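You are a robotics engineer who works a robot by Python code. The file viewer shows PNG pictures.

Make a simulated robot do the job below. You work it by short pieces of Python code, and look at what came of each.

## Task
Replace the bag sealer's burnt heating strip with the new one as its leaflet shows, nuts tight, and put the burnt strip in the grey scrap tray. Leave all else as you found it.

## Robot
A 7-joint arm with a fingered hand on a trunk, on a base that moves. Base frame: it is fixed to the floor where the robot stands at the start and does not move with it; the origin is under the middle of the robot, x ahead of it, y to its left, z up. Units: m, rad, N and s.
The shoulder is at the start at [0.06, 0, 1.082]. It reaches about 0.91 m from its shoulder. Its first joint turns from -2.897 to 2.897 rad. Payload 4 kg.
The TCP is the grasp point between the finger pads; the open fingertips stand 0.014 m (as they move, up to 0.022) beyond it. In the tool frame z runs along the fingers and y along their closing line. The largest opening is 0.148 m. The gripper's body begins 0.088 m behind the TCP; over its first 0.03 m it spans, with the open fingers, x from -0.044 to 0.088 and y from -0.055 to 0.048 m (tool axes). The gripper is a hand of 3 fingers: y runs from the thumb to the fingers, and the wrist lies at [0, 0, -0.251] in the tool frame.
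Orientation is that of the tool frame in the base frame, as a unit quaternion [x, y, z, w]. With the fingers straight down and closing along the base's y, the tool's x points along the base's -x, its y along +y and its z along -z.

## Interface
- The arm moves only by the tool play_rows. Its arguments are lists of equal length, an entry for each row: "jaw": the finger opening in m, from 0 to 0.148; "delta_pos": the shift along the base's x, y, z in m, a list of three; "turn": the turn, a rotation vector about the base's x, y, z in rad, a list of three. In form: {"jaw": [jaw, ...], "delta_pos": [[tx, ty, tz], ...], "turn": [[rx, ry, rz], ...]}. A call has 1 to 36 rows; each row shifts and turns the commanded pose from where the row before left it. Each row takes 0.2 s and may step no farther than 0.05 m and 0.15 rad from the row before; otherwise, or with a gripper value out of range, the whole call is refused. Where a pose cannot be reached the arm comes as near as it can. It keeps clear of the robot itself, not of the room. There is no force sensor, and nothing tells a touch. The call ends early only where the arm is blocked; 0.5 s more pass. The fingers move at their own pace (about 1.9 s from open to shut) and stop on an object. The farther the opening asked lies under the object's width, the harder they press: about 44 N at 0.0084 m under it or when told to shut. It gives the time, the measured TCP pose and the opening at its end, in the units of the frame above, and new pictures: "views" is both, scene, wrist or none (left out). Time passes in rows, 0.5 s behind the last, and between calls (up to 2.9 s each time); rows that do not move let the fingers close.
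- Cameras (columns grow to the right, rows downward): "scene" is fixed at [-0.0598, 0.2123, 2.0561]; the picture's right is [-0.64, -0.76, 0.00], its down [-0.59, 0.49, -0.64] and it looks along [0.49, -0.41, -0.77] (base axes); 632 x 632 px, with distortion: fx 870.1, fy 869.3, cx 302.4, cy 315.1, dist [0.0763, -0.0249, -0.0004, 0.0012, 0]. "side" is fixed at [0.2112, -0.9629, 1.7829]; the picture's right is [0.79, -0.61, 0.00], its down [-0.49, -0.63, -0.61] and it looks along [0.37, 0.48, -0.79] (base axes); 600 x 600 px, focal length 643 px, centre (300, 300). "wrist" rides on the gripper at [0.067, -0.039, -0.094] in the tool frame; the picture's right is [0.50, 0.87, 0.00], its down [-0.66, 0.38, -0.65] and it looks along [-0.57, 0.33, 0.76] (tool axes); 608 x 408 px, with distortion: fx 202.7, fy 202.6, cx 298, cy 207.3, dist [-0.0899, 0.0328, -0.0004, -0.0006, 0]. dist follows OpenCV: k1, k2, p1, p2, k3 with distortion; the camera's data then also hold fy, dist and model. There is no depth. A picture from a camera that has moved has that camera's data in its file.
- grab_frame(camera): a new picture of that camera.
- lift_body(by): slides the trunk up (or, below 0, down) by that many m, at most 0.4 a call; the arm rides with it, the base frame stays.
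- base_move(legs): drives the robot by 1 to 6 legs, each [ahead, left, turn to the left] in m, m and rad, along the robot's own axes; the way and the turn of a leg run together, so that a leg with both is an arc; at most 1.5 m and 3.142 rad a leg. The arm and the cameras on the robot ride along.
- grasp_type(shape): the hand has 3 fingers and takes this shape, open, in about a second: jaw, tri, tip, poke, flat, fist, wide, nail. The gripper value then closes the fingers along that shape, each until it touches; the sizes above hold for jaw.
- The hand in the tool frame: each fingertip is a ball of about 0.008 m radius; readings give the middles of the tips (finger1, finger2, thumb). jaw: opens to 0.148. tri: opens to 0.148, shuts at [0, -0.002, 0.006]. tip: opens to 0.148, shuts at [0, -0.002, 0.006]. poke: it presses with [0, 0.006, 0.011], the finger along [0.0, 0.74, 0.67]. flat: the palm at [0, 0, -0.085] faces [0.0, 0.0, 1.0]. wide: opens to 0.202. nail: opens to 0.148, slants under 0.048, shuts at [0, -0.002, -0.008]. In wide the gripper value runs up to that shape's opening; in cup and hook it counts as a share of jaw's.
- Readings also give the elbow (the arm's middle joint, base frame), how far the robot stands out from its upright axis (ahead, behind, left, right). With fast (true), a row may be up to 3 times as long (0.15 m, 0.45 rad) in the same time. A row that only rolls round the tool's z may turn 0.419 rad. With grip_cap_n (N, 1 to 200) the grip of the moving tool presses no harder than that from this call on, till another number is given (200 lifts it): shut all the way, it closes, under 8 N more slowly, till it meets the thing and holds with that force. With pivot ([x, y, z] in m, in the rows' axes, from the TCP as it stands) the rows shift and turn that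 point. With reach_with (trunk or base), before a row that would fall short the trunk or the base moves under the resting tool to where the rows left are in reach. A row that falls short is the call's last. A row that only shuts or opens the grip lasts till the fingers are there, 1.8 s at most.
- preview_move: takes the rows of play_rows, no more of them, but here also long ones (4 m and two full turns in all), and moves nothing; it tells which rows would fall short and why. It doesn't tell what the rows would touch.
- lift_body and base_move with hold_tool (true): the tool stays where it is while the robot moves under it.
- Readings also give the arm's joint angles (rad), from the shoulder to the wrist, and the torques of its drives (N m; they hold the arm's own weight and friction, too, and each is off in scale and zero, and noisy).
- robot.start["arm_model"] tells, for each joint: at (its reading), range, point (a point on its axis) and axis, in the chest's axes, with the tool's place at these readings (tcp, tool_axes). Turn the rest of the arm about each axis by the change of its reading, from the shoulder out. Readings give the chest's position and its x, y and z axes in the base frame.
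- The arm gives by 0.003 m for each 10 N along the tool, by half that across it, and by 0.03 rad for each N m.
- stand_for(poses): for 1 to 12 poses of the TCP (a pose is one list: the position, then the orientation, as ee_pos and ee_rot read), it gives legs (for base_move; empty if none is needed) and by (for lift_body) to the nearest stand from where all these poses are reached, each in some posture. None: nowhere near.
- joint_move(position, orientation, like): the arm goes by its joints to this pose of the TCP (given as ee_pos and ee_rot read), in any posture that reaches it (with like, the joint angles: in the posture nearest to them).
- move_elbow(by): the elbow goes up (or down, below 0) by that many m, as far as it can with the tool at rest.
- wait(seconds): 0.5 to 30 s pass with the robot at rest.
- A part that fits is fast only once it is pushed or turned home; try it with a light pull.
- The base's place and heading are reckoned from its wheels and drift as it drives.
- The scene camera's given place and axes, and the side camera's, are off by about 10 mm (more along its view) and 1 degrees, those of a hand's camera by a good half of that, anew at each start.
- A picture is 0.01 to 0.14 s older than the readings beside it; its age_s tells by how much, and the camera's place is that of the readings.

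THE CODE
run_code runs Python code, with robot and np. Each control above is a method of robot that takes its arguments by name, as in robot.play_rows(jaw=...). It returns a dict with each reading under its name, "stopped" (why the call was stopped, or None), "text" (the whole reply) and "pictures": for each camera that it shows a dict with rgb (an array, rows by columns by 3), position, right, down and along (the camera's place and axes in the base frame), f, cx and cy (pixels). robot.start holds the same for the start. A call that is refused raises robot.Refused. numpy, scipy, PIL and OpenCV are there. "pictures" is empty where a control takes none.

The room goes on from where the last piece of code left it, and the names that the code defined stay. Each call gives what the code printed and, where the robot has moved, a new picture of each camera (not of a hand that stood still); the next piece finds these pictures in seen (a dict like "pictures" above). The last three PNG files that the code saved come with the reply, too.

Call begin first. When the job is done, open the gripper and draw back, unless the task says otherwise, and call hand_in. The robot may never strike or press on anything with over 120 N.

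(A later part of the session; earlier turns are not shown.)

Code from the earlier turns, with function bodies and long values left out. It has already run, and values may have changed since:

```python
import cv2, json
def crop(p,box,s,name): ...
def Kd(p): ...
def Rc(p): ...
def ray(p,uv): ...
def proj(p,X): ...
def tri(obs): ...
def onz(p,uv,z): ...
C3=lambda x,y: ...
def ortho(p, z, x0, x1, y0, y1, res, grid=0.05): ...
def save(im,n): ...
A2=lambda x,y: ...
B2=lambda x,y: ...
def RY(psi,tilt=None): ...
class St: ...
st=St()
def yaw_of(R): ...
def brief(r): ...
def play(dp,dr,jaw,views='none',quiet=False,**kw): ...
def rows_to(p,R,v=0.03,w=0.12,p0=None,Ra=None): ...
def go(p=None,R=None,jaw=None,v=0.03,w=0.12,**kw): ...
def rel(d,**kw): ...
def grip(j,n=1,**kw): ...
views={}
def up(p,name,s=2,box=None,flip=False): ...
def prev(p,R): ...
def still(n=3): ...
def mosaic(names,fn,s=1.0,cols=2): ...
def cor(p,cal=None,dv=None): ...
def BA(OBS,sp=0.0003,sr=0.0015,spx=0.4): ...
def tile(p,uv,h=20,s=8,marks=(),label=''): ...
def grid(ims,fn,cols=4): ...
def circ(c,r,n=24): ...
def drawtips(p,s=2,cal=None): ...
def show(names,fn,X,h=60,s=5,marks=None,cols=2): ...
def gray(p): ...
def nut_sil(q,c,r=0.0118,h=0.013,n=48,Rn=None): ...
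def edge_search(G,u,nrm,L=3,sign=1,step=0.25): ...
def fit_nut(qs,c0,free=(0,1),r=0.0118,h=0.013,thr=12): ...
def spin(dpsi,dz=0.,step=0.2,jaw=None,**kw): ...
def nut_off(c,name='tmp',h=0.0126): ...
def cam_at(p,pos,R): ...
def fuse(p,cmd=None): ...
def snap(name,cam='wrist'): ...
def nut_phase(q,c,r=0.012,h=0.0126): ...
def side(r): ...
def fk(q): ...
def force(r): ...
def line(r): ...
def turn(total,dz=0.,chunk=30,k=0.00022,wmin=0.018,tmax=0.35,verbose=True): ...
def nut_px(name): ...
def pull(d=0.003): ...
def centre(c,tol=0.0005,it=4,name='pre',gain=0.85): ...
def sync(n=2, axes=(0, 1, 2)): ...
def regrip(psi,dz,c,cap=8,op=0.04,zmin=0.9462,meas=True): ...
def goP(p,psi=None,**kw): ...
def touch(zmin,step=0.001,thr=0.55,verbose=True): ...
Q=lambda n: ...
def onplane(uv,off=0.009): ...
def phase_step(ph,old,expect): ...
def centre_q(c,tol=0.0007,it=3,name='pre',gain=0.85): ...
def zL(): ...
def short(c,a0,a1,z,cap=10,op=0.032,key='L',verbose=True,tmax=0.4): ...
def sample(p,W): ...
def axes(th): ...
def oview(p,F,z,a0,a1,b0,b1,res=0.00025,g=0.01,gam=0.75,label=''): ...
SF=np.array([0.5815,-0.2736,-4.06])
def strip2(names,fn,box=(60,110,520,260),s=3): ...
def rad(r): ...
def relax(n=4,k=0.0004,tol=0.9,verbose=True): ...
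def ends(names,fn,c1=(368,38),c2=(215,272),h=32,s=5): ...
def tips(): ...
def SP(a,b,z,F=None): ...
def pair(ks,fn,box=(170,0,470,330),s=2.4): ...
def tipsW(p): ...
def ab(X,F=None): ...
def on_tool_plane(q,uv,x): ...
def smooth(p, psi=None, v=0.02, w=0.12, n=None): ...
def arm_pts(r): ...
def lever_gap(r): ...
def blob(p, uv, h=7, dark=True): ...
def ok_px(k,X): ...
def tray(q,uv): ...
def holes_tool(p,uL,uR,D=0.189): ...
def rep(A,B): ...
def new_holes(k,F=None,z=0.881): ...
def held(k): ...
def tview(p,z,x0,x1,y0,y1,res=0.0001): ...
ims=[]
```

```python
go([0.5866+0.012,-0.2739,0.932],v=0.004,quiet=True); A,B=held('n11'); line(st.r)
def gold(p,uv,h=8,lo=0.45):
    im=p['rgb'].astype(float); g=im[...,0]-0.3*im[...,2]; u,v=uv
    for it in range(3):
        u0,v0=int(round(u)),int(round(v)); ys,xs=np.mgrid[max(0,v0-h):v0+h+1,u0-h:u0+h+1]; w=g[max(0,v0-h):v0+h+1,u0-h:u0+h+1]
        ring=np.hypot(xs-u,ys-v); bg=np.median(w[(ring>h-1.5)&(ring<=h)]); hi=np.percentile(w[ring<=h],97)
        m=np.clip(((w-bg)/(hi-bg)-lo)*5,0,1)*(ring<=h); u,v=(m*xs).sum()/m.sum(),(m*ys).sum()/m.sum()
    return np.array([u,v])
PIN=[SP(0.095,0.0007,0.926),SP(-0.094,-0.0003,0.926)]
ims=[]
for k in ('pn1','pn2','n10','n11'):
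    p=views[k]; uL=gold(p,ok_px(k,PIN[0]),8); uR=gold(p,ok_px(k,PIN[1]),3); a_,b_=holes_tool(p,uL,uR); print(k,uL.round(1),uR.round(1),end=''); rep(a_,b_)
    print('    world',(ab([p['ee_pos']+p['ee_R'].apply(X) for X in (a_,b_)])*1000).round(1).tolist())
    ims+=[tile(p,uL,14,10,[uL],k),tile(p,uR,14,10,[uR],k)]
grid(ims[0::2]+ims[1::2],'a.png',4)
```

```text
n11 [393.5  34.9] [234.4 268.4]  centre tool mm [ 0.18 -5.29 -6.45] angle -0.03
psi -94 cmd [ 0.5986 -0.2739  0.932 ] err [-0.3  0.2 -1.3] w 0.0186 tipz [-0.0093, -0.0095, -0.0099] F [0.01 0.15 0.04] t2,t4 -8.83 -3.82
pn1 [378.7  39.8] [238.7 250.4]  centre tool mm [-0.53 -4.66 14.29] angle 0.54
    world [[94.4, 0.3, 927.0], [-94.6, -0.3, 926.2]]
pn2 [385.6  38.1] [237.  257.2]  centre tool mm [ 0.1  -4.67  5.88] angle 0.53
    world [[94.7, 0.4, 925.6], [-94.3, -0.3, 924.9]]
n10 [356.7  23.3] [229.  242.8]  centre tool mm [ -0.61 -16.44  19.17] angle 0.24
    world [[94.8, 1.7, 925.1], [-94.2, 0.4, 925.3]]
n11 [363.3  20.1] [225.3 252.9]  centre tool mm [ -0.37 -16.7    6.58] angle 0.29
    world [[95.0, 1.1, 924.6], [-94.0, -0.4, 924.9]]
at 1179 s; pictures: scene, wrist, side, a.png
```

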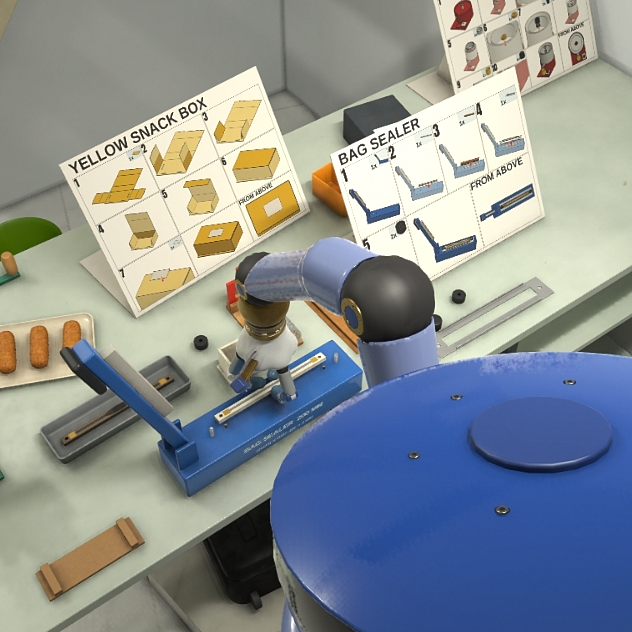

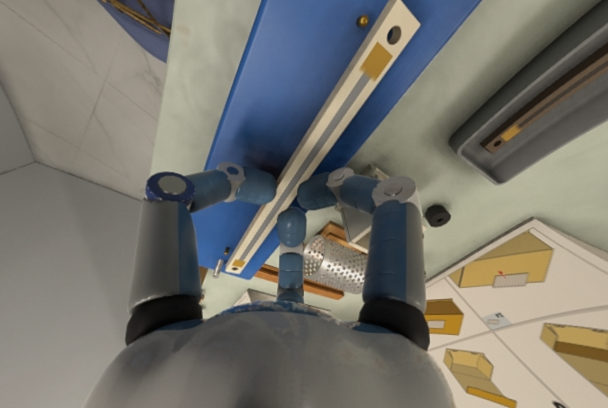

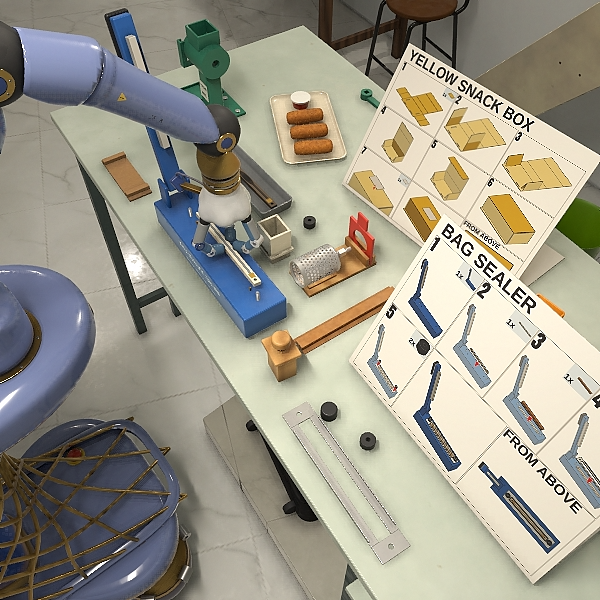

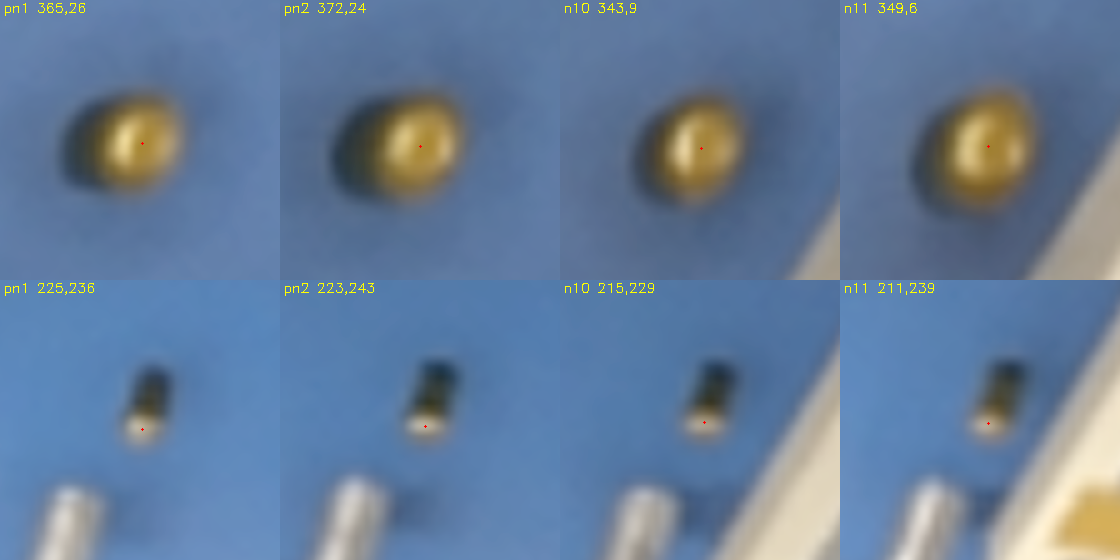

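```python
def pins(k):
    p=snap(k); uL=gold(p,ok_px(k,PIN[0]),8); uR=gold(p,ok_px(k,PIN[1]),3); a_,b_=holes_tool(p,uL,uR); print(k,'pins',uL.round(1),uR.round(1),end=''); rep(a_,b_); return a_,b_
PIN=[SP(0.0947,0.0007,0.9253),SP(-0.0943,-0.0003,0.9253)]
goP(st.p+st.R.apply([-0.0005,-0.003,0]),st.psi-0.35); a_,b_=pins('n12')
ang=np.degrees(np.arctan2((a_-b_)[1],(a_-b_)[0])); C=(a_+b_)/2
dpsi=-(ang+0.03)*0.8; d=np.array([C[0]-0.0002,C[1]+0.0059,0.0015]); print(dpsi,d)
goP(st.p+st.R.apply(d),st.psi+dpsi,v=0.003); A,B=held('n13'); line(st.r)
ims=[]
for k,z in (('n12',0.0065),('n13',0.005),('s14',0.003),('s13',0.001)):
    im,X,Y=tview(views[k],z,0.08,0.110,-0.019,0.006,0.00008); im=(255*(im/255.)**0.7).astype(np.uint8); cv2.putText(im,k,(3,12),0,0.5,(255,255,0),1)
    cv2.circle(im,(int((0.110-0.0947)/0.00008),int((0.006+0.0059)/0.00008)),25,(255,0,0),1); ims.append(im)
grid(ims,'a.png',4)
grid([tile(views[k],(229,268),22,8,label=k) for k in ('n12','n13','s14','s13')],'b.png',4)
```

```text
n12 pins [368.4  22.7] [226.9 253.7]  centre tool mm [  0.05 -14.73   6.01] angle 0.50
-0.42269182506117026 [-0.0001 -0.0088  0.0015]
n13 [393.5  34.9] [234.4 268.4]  centre tool mm [ 0.17 -5.28 -6.45] angle -0.04
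psi -95 cmd [ 0.5868 -0.2737  0.9305] err [0.2 0.6 0.3] w 0.0186 tipz [-0.0093, -0.0095, -0.0099] F [ 0.24 -0.3  -0.03] t2,t4 -8.53 -3.99
at 1181 s; pictures: scene, wrist, side, a.png, b.png
```

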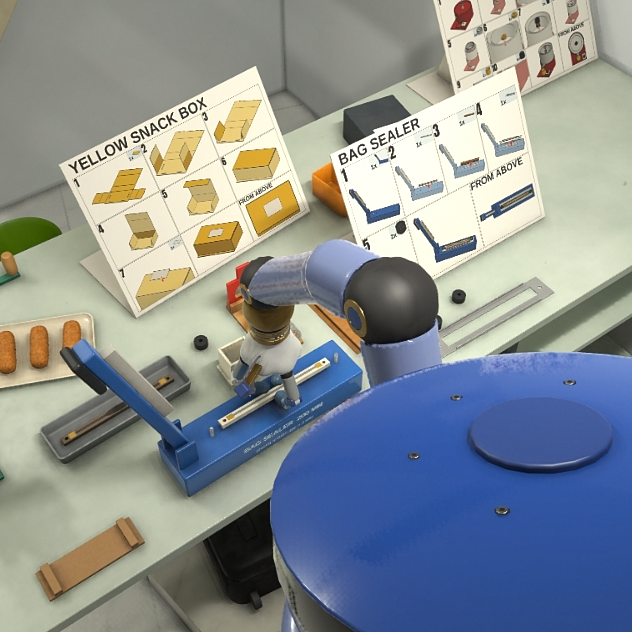

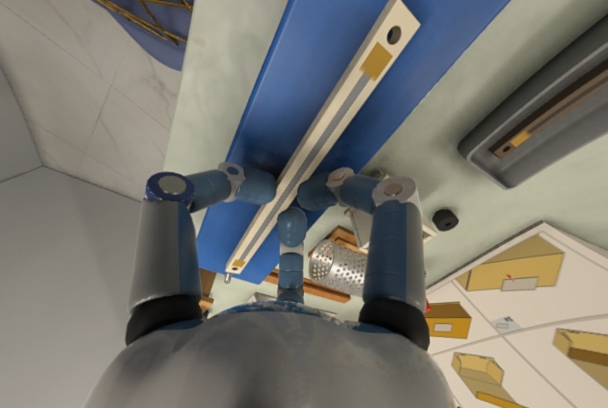

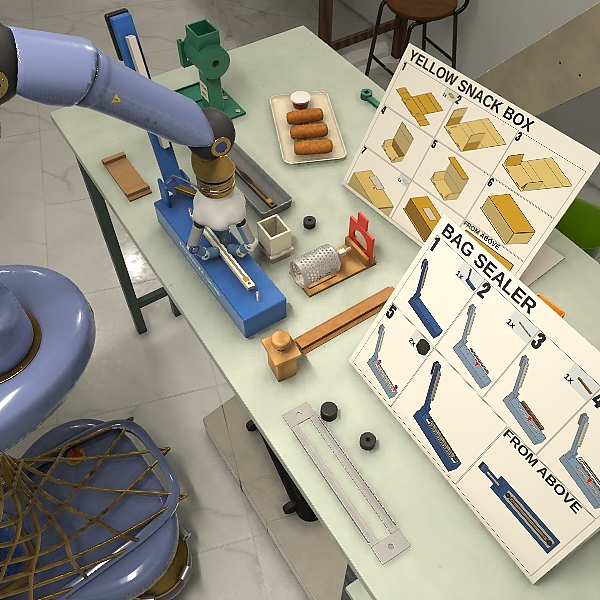

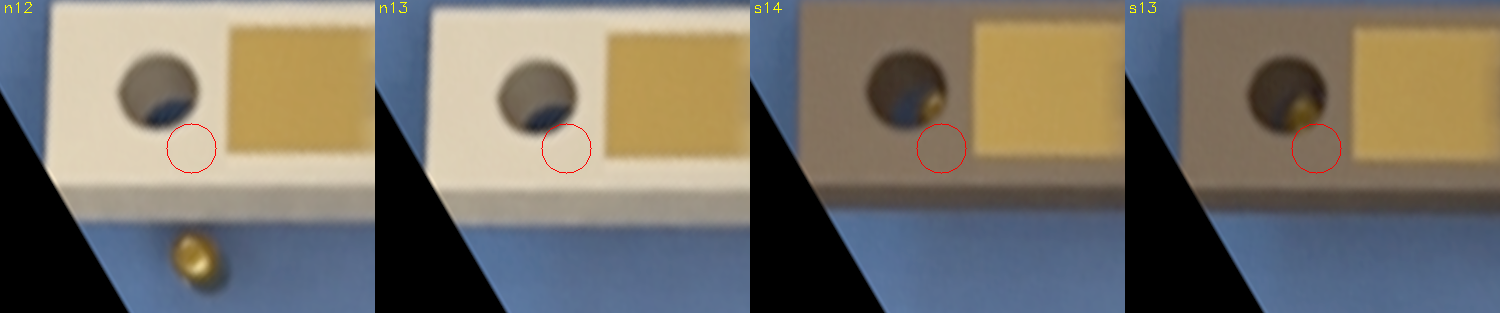

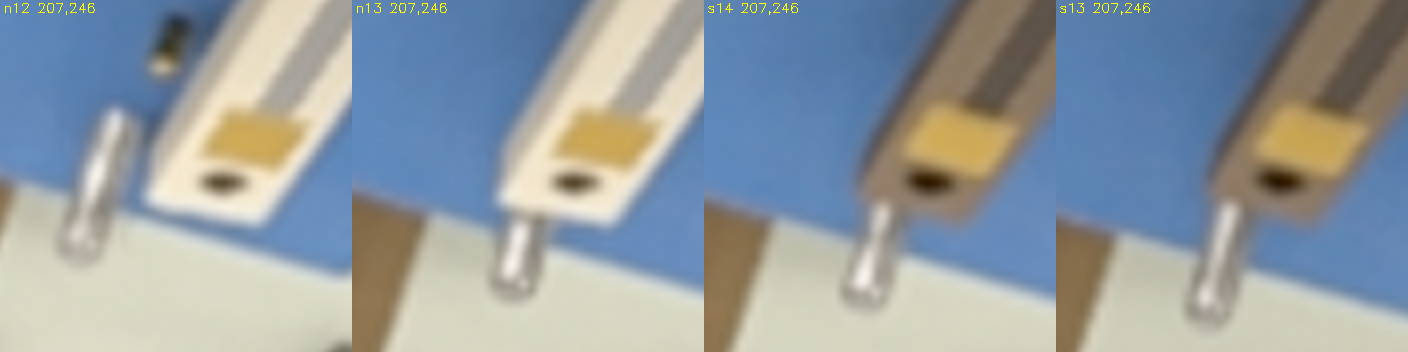

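```python
from scipy.optimize import least_squares
def base_edges(p,zt,y0,ang=0.3,xs_near=None,xs_far=None,show=None):
    # points on the two long silhouette edges of the sealer's top, in the tool frame at height zt
    res=0.0002; im,X,Y=tview(p,zt,-0.135,0.125,-0.06+y0,0.06+y0,res); f=im.astype(float); bl=f[...,2]-0.5*(f[...,0]+f[...,1])
    bl=cv2.GaussianBlur(bl,(0,0),1.5); out=[]
    for sgn in (-1,1):
        pts=[]
        for x in np.arange(-0.12,0.12,0.002):
            c=int((X[0]-x)/res); yc=y0+sgn*0.0415+np.radians(ang)*x; r=int((Y[0]-yc)/res); w=24
            col=bl[r-w:r+w+1,c-2:c+3].mean(1); raw=f[r-w:r+w+1,c-2:c+3].mean(1); ys=Y[r-w:r+w+1]
            if sgn>0: col,raw,ys=col[::-1],raw[::-1],ys[::-1]      # from inside to outside
            ins,outs=col[:6].mean(),col[-6:].mean()
            if ins<35 or outs>-1 or raw[-6:].mean()<50 or raw[:6,2].mean()<raw[:6,1].mean()*1.3 : continue
            g=-np.gradient(col); i=int(np.argmax(g[3:-3]))+3; ww=g[i-3:i+4].clip(0); pts.append((x,(ww*ys[i-3:i+4]).sum()/ww.sum()))
        out.append(np.array(pts))
    if show is not None:
        for pts in out:
            for x,y in pts: cv2.circle(im,(int((X[0]-x)/res),int((Y[0]-y)/res)),1,(255,0,0),-1)
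        show.append(im)
    L=[]
    for pts in out:
        s=least_squares(lambda c:(c[0]+c[1]*pts[:,0]-pts[:,1])*1000,[pts[:,1].mean(),0],loss='cauchy',f_scale=0.15); L.append((s.x[0],s.x[1],len(pts),np.median(np.abs(s.fun))))
    return L
def base_pose(k,show=None):
    p=views[k]; q=cor(p); c=q['ee_R'].inv().apply(SP(0,0,0.919)-q['ee_pos']); zt=c[2]
    L=base_edges(p,zt,c[1],show=show); o=tray(q,(300,200))[0]
    s=BW/(L[1][0]-L[0][0]); z=o[2]+(zt-o[2])*s; ym=o[1]+((L[0][0]+L[1][0])/2-o[1])*s
    an,af=np.degrees(L[0][1]),np.degrees(L[1][1])
    print(k,'y %.2f z %.2f (arm %.2f) ang near %.2f far %.2f'%(ym*1000,z*1000,zt*1000,an,af),'n',L[0][2],L[1][2],'res %.2f %.2f'%(L[0][3],L[1][3]))
    return ym,z,an,af
BW=0.083; sh=[]
for k in ('pn1','pn2','n10','n11','n12','n13','s9','s12','s13','s14'):
    base_pose(k,sh if k in('n12','n13') else None)
save(np.vstack(sh),'a.png')
```

```text
pn1 y -4.83 z 23.01 (arm 21.89) ang near 0.53 far 0.46 n 81 69 res 0.06 0.06
pn2 y -4.80 z 14.47 (arm 12.14) ang near 0.52 far 0.42 n 69 64 res 0.05 0.05
n10 y -16.68 z 27.34 (arm 25.35) ang near 0.16 far 0.26 n 51 73 res 0.03 0.07
n11 y -16.66 z 15.10 (arm 12.34) ang near 0.09 far 0.27 n 46 70 res 0.02 0.07
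n12 y -15.20 z 14.46 (arm 12.95) ang near 0.17 far 0.27 n 47 70 res 0.03 0.07
n13 y -5.54 z 13.25 (arm 11.58) ang near -0.34 far -0.42 n 56 63 res 0.04 0.06
s9 y -4.89 z 2.41 (arm 0.66) ang near 0.28 far 0.33 n 41 69 res 0.02 0.06
s12 y -4.72 z 6.88 (arm 6.01) ang near 0.32 far 0.34 n 41 59 res 0.04 0.07
s13 y -4.59 z 8.83 (arm 8.37) ang near 0.30 far 0.34 n 45 61 res 0.05 0.07
s14 y -3.96 z 11.51 (arm 10.77) ang near 0.30 far 0.35 n 52 62 res 0.04 0.07
at 1181 s; pictures: a.png
```

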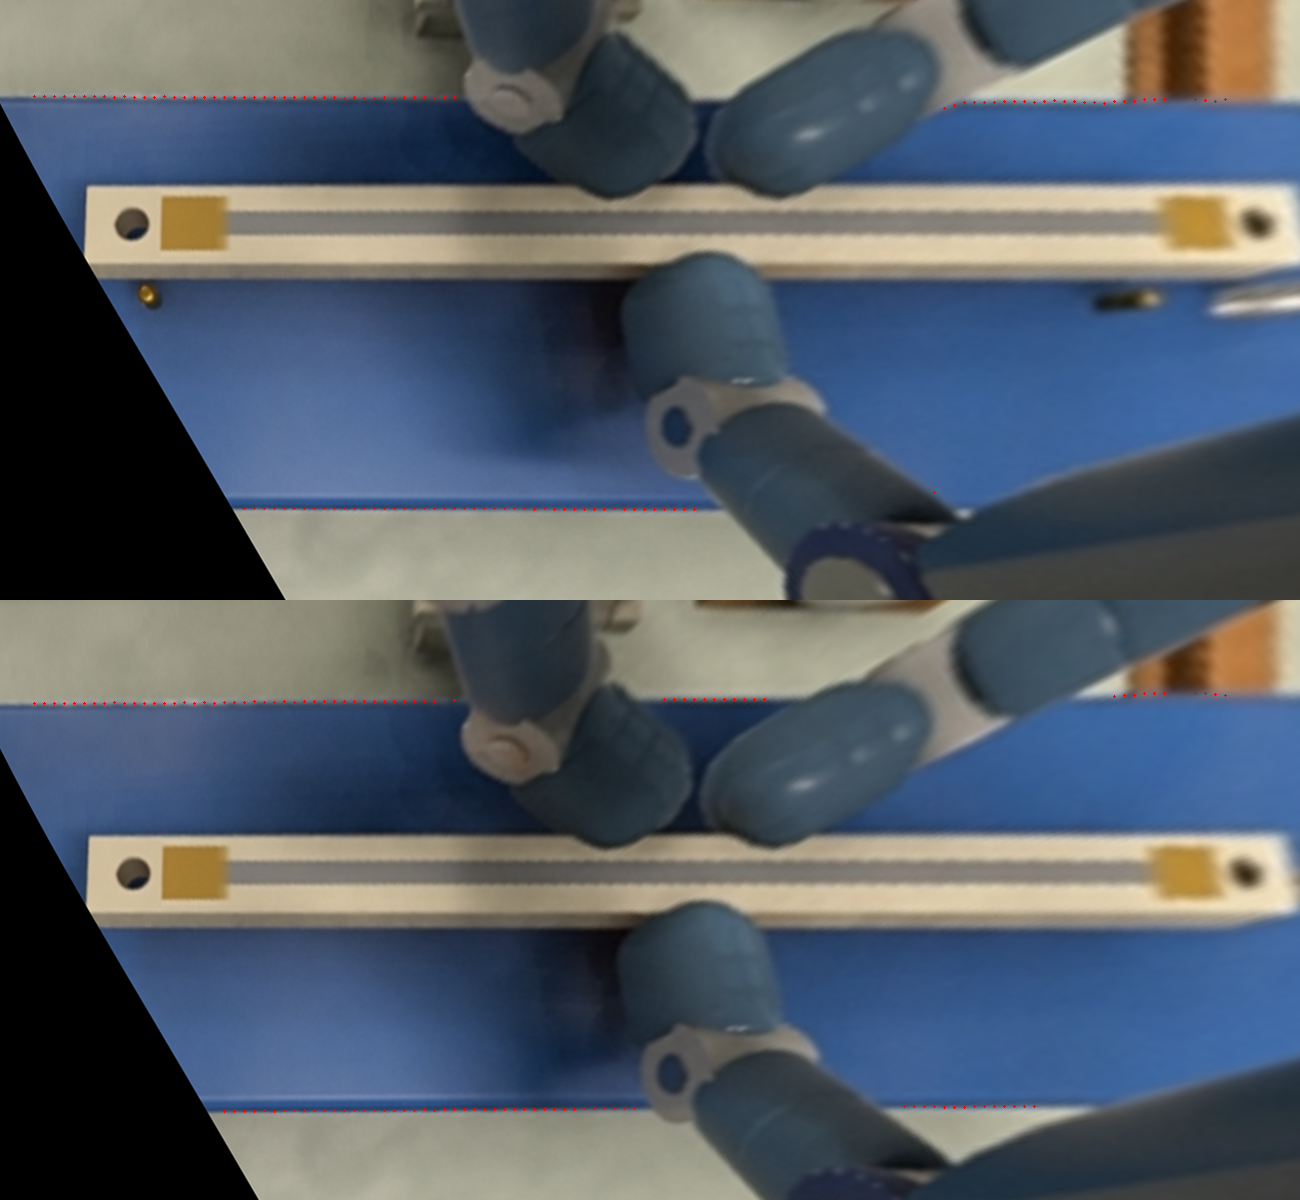

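```python
def trim(k,yt,at,dz=0,it=5,toly=0.0003,tola=0.13):
    for i in range(it):
        snap(k); ym,z,an,af=base_pose(k); a=(an+af)/2
        ey,ea=ym-yt,a-at
        if abs(ey)<toly and abs(ea)<tola: return True
        goP(st.p+st.R.apply([0,0.8*ey if abs(ey)>=toly*0.6 else 0,0]),st.psi-(0.7*ea if abs(ea)>=tola*0.6 else 0))
    return False
print(trim('n14',-0.0059,-0.08))
rel([0,0,-0.0025],quiet=True); print(trim('n15',-0.0059,-0.08)); line(st.r); held('n15')
def lookL(ks,fn='a.png',zs=None):
    ims=[]
    for j,k in enumerate(ks):
        z=base_pose(k)[1]-0.0082
        im,X,Y=tview(views[k],z,0.085,0.105,-0.014,0.002,0.00005); im=(255*(im/255.)**0.6).astype(np.uint8); cv2.putText(im,k,(3,12),0,0.5,(255,255,0),1)
        cv2.circle(im,(int((0.105-0.0947)/0.00005),int((0.002+0.0059)/0.00005)),40,(255,0,0),1); ims.append(im)
    grid(ims,fn,min(3,len(ks)))
lookL(['n14','n15','s13'])
```

```text
n14 y -5.55 z 13.25 (arm 11.58) ang near -0.34 far -0.42 n 56 64 res 0.04 0.06
n14 y -5.27 z 13.23 (arm 11.66) ang near -0.35 far -0.39 n 55 63 res 0.05 0.07
n14 y -5.70 z 13.08 (arm 11.70) ang near -0.33 far -0.39 n 53 60 res 0.05 0.07
n14 y -6.26 z 12.77 (arm 11.25) ang near -0.26 far -0.29 n 52 63 res 0.04 0.07
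n14 y -6.53 z 12.60 (arm 11.29) ang near 0.13 far 0.25 n 53 65 res 0.03 0.06
False
n15 y -6.07 z 10.91 (arm 9.48) ang near 0.12 far 0.23 n 52 63 res 0.03 0.08
n15 y -6.24 z 10.72 (arm 9.28) ang near 0.11 far 0.30 n 52 63 res 0.03 0.08
n15 y -6.17 z 11.03 (arm 9.46) ang near -0.20 far -0.10 n 51 65 res 0.04 0.07
True
psi -95 cmd [ 0.5866 -0.2737  0.928 ] err [ 1.4 -0.3  1.3] w 0.0186 tipz [-0.0093, -0.0095, -0.0099] F [0.24 0.05 0.06] t2,t4 -8.56 -3.99
n15 [393.5  34.9] [234.4 268.4]  centre tool mm [ 0.17 -5.28 -6.44] angle -0.03
n14 y -6.53 z 12.60 (arm 11.29) ang near 0.13 far 0.25 n 53 65 res 0.03 0.06
n15 y -6.17 z 10.98 (arm 9.46) ang near -0.20 far -0.11 n 51 59 res 0.03 0.05
s13 y -4.59 z 8.83 (arm 8.37) ang near 0.30 far 0.34 n 45 61 res 0.05 0.07
at 1184 s; pictures: scene, wrist, side, a.png
```

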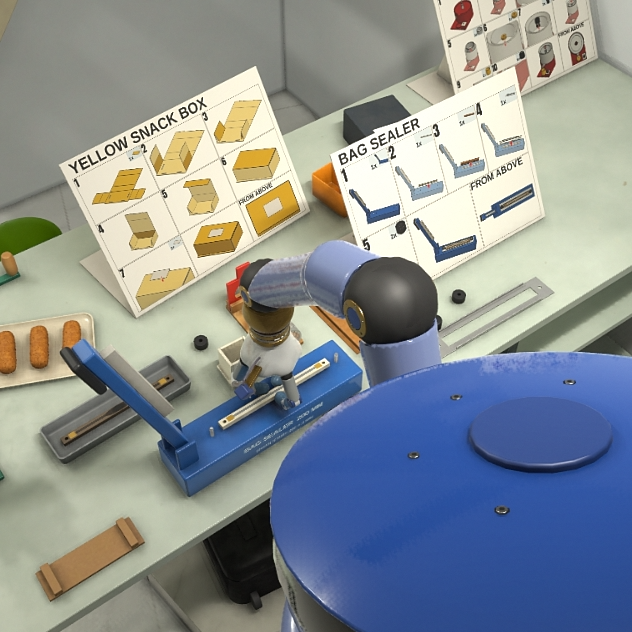

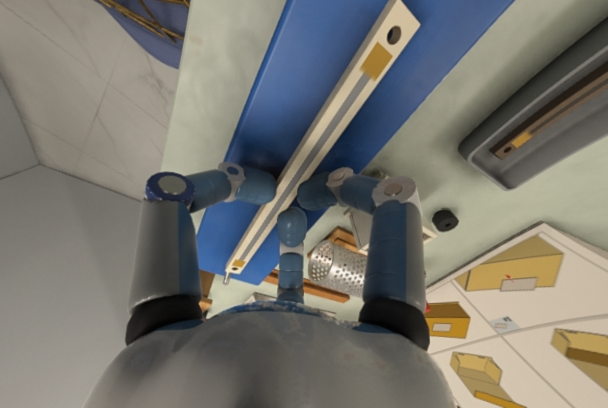

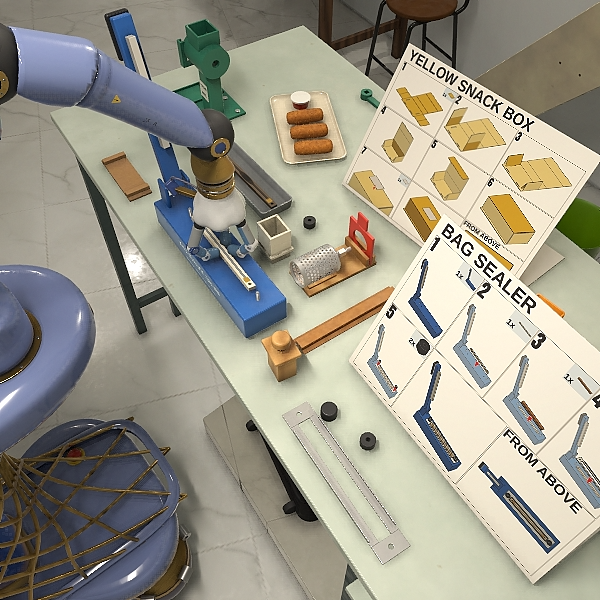

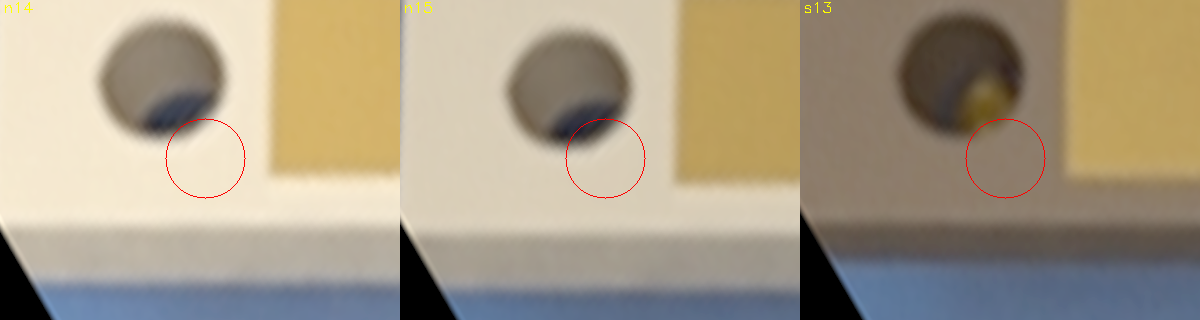

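```python
ks=[]
for i in range(4):
    rel([0,0,-0.0013],quiet=True); line(st.r); k='n2%d'%i; p=snap(k); ks.append(k); base_pose(k)
    uR=blob(p,(234,268.5),3); print('   R hole',uR.round(2))
    if np.linalg.norm(uR-[234.4,268.4])>1.2 or np.hypot(*force(st.r)[:2])>2: break
grid([tile(views[k],(396,36),22,7,label=k) for k in ks]+[tile(views[k],(232,270),22,7,label=k) for k in ks],'a.png',len(ks))
```

```text
psi -95 cmd [ 0.5866 -0.2737  0.9267] err [ 2.1 -1.1  2.1] w 0.0186 tipz [-0.0093, -0.0095, -0.0079] F [ 0.07 -0.09 -0.02] t2,t4 -8.34 -3.95
n20 y -6.38 z 10.20 (arm 8.89) ang near -0.39 far -0.26 n 51 61 res 0.04 0.08
   R hole [234.37 268.43]
psi -95 cmd [ 0.5866 -0.2737  0.9254] err [ 1.4 -1.   1.8] w 0.0186 tipz [-0.0093, -0.0095, -0.0079] F [-0.1   0.15  0.05] t2,t4 -8.69 -3.68
n21 y -6.70 z 8.81 (arm 7.31) ang near -0.37 far -0.24 n 49 63 res 0.04 0.07
   R hole [234.81 268.47]
psi -95 cmd [ 0.5866 -0.2737  0.9241] err [ 2.4 -0.6  1.4] w 0.0186 tipz [-0.0093, -0.0095, -0.0079] F [-0.24 -0.05  0.01] t2,t4 -8.4 -3.66
n22 y -6.50 z 8.20 (arm 6.14) ang near -0.36 far -0.22 n 48 64 res 0.04 0.05
   R hole [234.63 268.47]
psi -95 cmd [ 0.5866 -0.2737  0.9228] err [ 1.8 -1.1  0.2] w 0.0186 tipz [-0.0093, -0.0095, -0.0079] F [-0.19  0.02  0.  ] t2,t4 -8.44 -3.76
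n23 y -6.49 z 6.90 (arm 4.36) ang near -0.37 far -0.27 n 45 64 res 0.04 0.07
   R hole [234.88 268.35]
at 1186 s; pictures: scene, wrist, side, a.png
```

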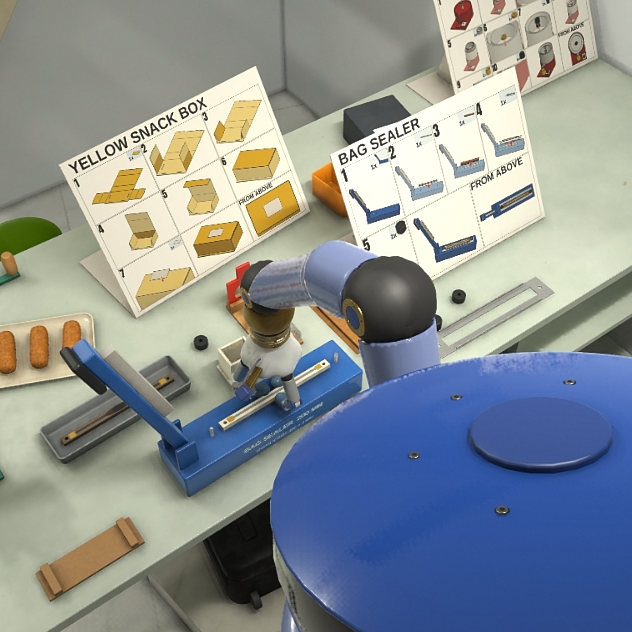

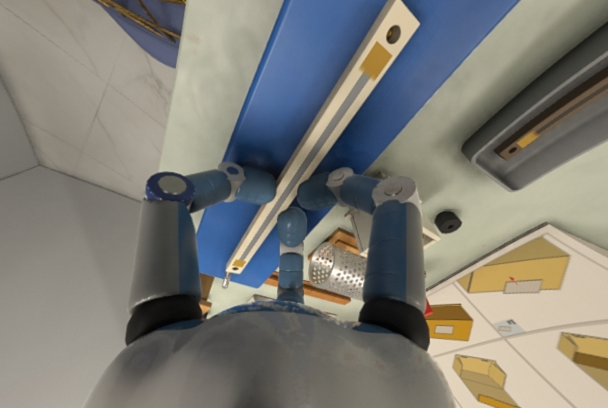

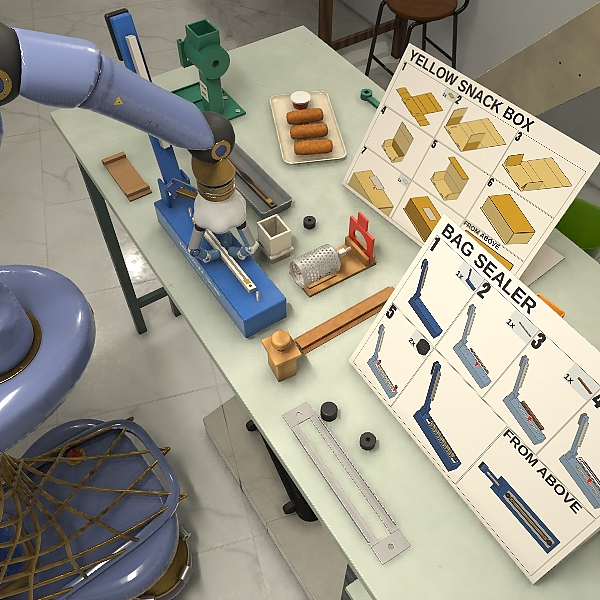

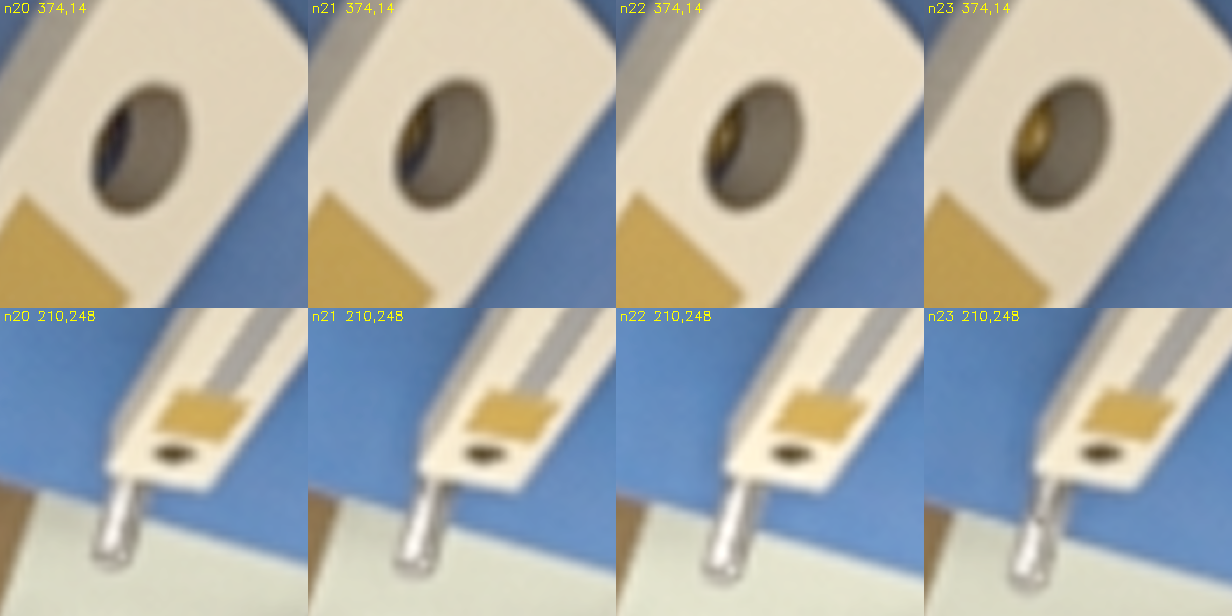

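```python
rel(st.R.apply([0.0002,-0.0007,0]),quiet=True)
ks=[]
for i in range(5):
    rel([0,0,-0.0011],quiet=True); line(st.r); k='n3%d'%i; p=snap(k); ks.append(k); z=base_pose(k)[1]
    uR=blob(p,(234,268.5),3); print('   R hole',uR.round(2))
    if z<0.0034 or np.linalg.norm(uR-[234.4,268.4])>1.5 or np.hypot(*force(st.r)[:2])>2.5 or st.r['joint torques'][3]>-3.1: break
grid([tile(views[k],(396,36),22,6,label=k) for k in ks]+[tile(views[k],(232,270),22,6,label=k) for k in ks],'a.png',len(ks))
```

```text
psi -95 cmd [ 0.586  -0.2734  0.9217] err [ 0.7 -0.9  1. ] w 0.0185 tipz [-0.0093, -0.0095, -0.0079] F [ 1.99 -0.48 -0.03] t2,t4 -8.45 -3.36
n30 y -5.49 z 5.11 (arm 3.29) ang near -0.36 far -0.22 n 46 61 res 0.05 0.07
   R hole [234.99 268.5 ]
psi -95 cmd [ 0.586  -0.2734  0.9206] err [ 1.6 -0.4  1.9] w 0.0185 tipz [-0.0093, -0.0095, -0.0079] F [ 2.26 -0.95  0.  ] t2,t4 -7.97 -2.65
n31 y -5.35 z 4.31 (arm 2.83) ang near -0.39 far -0.25 n 45 68 res 0.04 0.09
   R hole [235.1  268.18]
at 1188 s; pictures: scene, wrist, side, a.png
```

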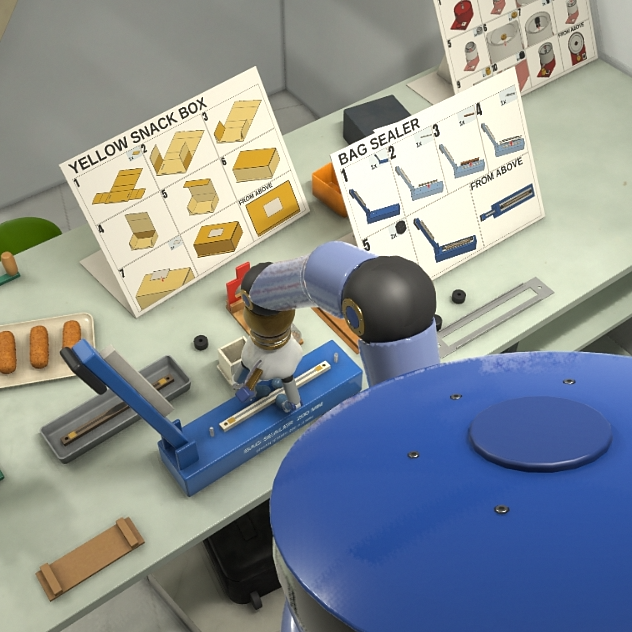

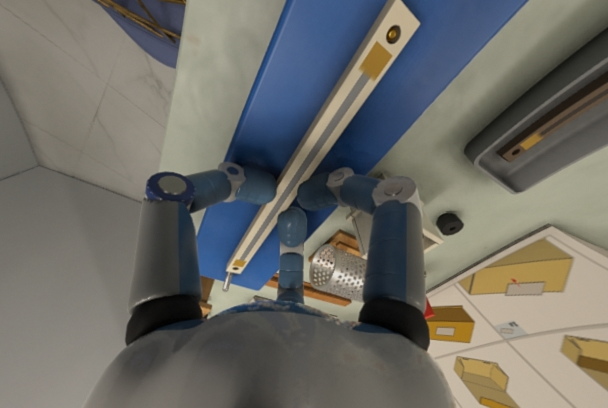

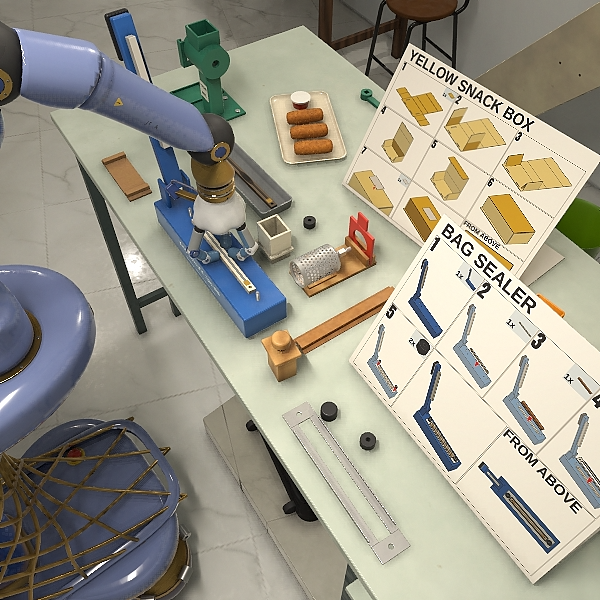

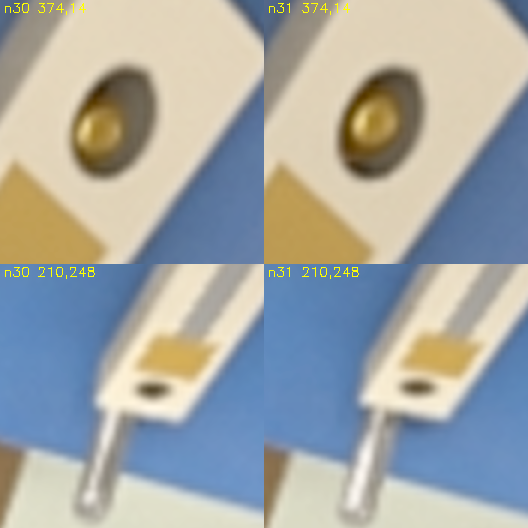

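```python
rel([0.0005,-0.0002,0.0003],quiet=True); line(st.r)
grip(0.036,1,quiet=True); still(2); line(st.r); snap('n40')
rel([0,0,0.012],v=0.004,quiet=True)
smooth(SP(0.03,0.01,0.945),v=0.02); sync(1); snap('n41')
smooth(SP(0.0,0.0,0.96),v=0.02); spin(-274.06-st.psi,step=0.3)
smooth(SP(-0.03,-0.005,0.945),v=0.02); sync(1); snap('n42')
save(np.vstack([oview(cor(views[k]),SF,0.927,-0.14,0.14,-0.02,0.02,0.00022,label=k) for k in ('n40','n41','s4','n42','s2')]),'b.png')
grid([tile(views['n41'],(335,88),22,8,label='n41'),tile(views['n42'],(342,96),22,8,label='n42'),tile(views['n40'],(234,268),22,8,label='n40'),tile(views['s7'],(234,268),22,8,label='s7')],'a.png',4)
```

```text
psi -95 cmd [ 0.5865 -0.2736  0.9209] err [0.4 0.8 2.7] w 0.0178 tipz [-0.0099, -0.0097, -0.0079] F [-0.17 -0.1   0.04] t2,t4 -7.98 -3.65
psi -95 cmd [ 0.5865 -0.2736  0.9209] err [0.6 0.8 2.4] w 0.0343 tipz [-0.0076, -0.008, -0.0074] F [-0.01 -0.11  0.  ] t2,t4 -8.38 -3.77
at 1197 s; pictures: scene, wrist, side, b.png, a.png
```

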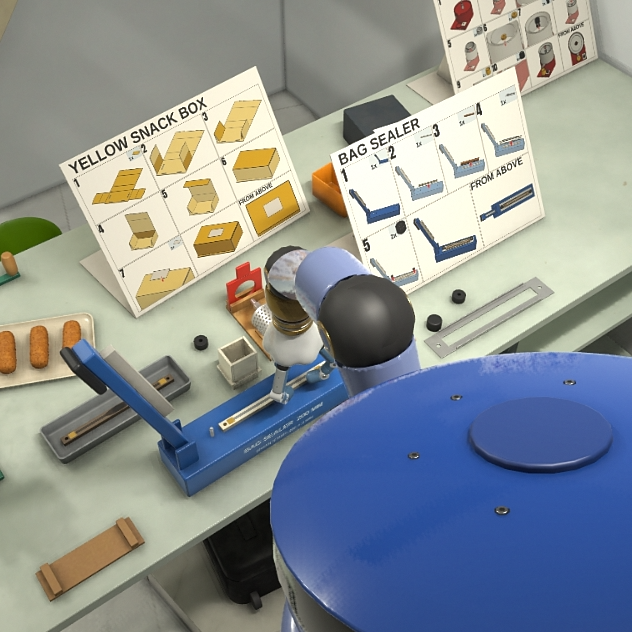

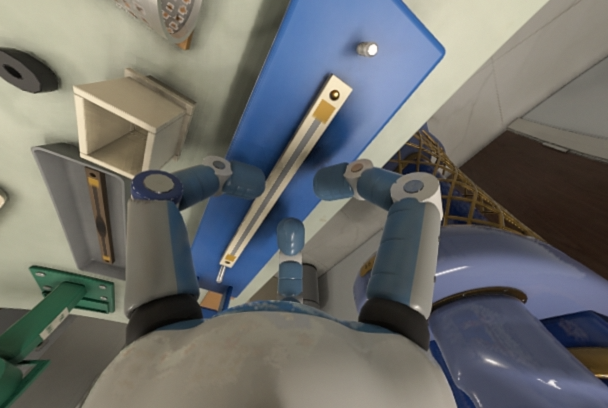

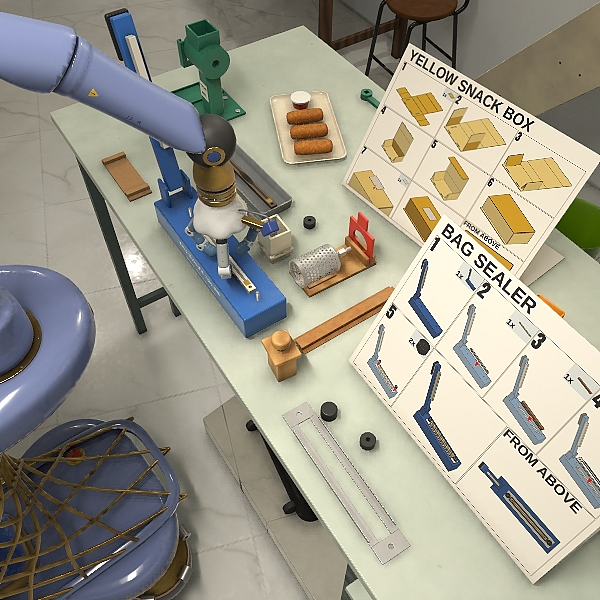

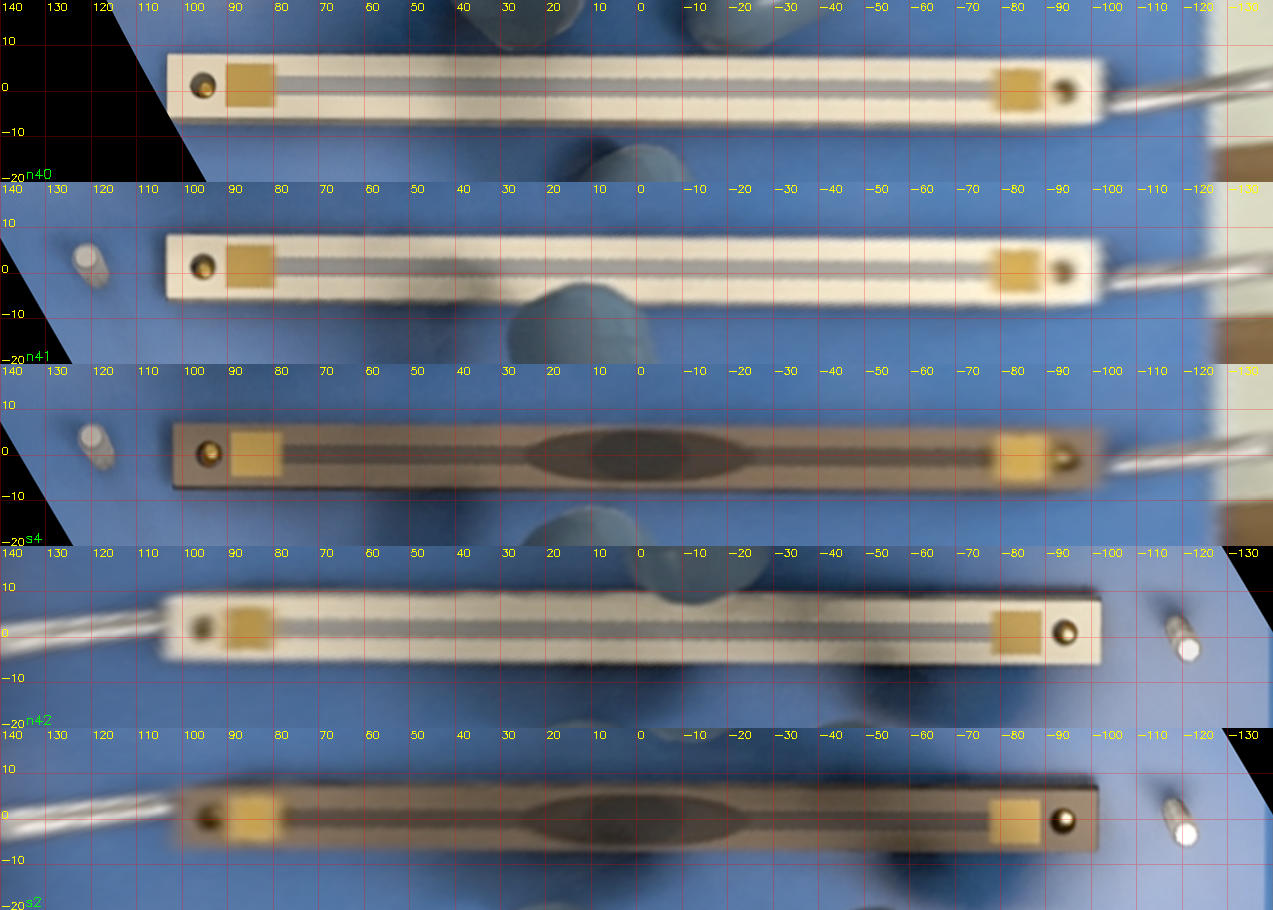

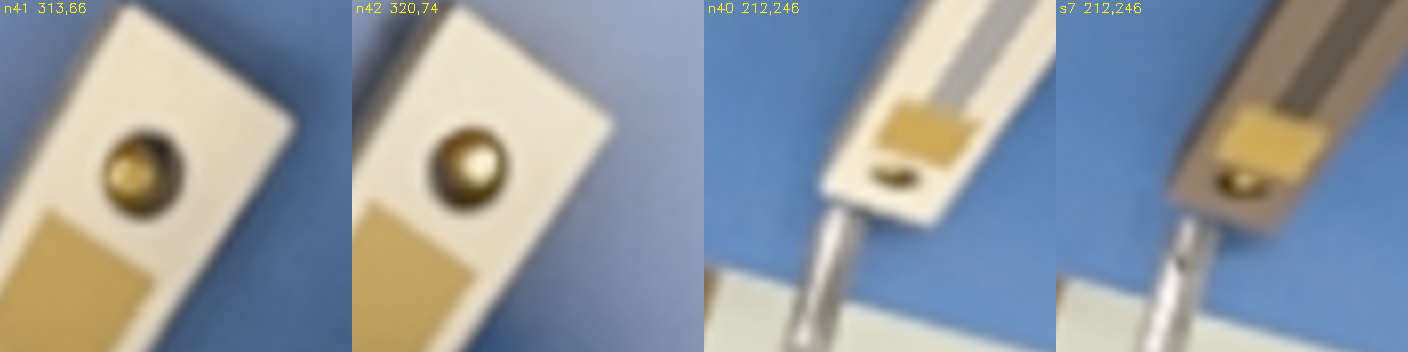

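```python
for k in ('s7','s6','n40'):
    p=views[k]; z=base_pose(k)[1]
    uL=blob(p,ok_px(k,SP(0.0955,0.0007,0.927)),11); uR=blob(p,ok_px(k,SP(-0.0935,0,0.927)),3); A,B=holes_tool(p,uL,uR); print('   ',uL.round(1),uR.round(1),'top over base %.2f'%((z-A[2])*1000))
    im,X,Y=tview(p,z-0.01,-0.115,0.11,-0.02,0.01,0.0002)
    row=im[(Y>A[1]+0.004)&(Y<A[1]+0.006)].astype(float).mean(0); bl=row[:,2]-row[:,0]; g=np.gradient(cv2.GaussianBlur(bl[None],(0,0),2)[0])
    print('    ends',X[np.argmin(g[:150])].round(4),X[-150:][np.argmax(g[-150:])].round(4))
smooth(SP(-0.06,-0.005,0.975),v=0.02)
smooth([0.692,-0.492,0.975],-184.06,v=0.03); grip(0.047,1,quiet=True,grip_cap_n=5)
smooth([0.692,-0.492,0.92],v=0.02); print(sync(2)); snap('c40')
smooth([0.692,-0.492,0.88],v=0.015); print(sync(2)); snap('c41')
CF=(0.6925,-0.486,85.94)
save(np.vstack([oview(cor(views[k]),CF,0.869,-0.14,0.14,-0.04,0.04,0.00025,label=k) for k in ('c40','c41')]+[oview(cor(views['cv32']),CF,0.869,-0.14,0.14,-0.04,0.04,0.00025,label='cv32')]),'b.png')
```

```text
s7 y -4.11 z 2.47 (arm 1.10) ang near 0.29 far 0.34 n 60 66 res 0.04 0.09
    [398.2  33.4] [233.8 269. ] top over base 10.25
    ends 0.103 -0.1018
s6 y -4.47 z 20.69 (arm 18.84) ang near 0.29 far 0.34 n 78 72 res 0.05 0.08
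    [381.7  35. ] [237.6 252.8] top over base 10.42
    ends 0.1028 -0.1022
n40 y -5.65 z 4.17 (arm 2.82) ang near -0.38 far -0.23 n 59 67 res 0.05 0.05
    [393.1  34.8] [235.7 267.7] top over base 9.62
    ends 0.1026 -0.1014
[0.001  0.0006 0.0005]
[-0.0014 -0.0005 -0.    ]
at 1207 s; pictures: scene, wrist, side, b.png
```

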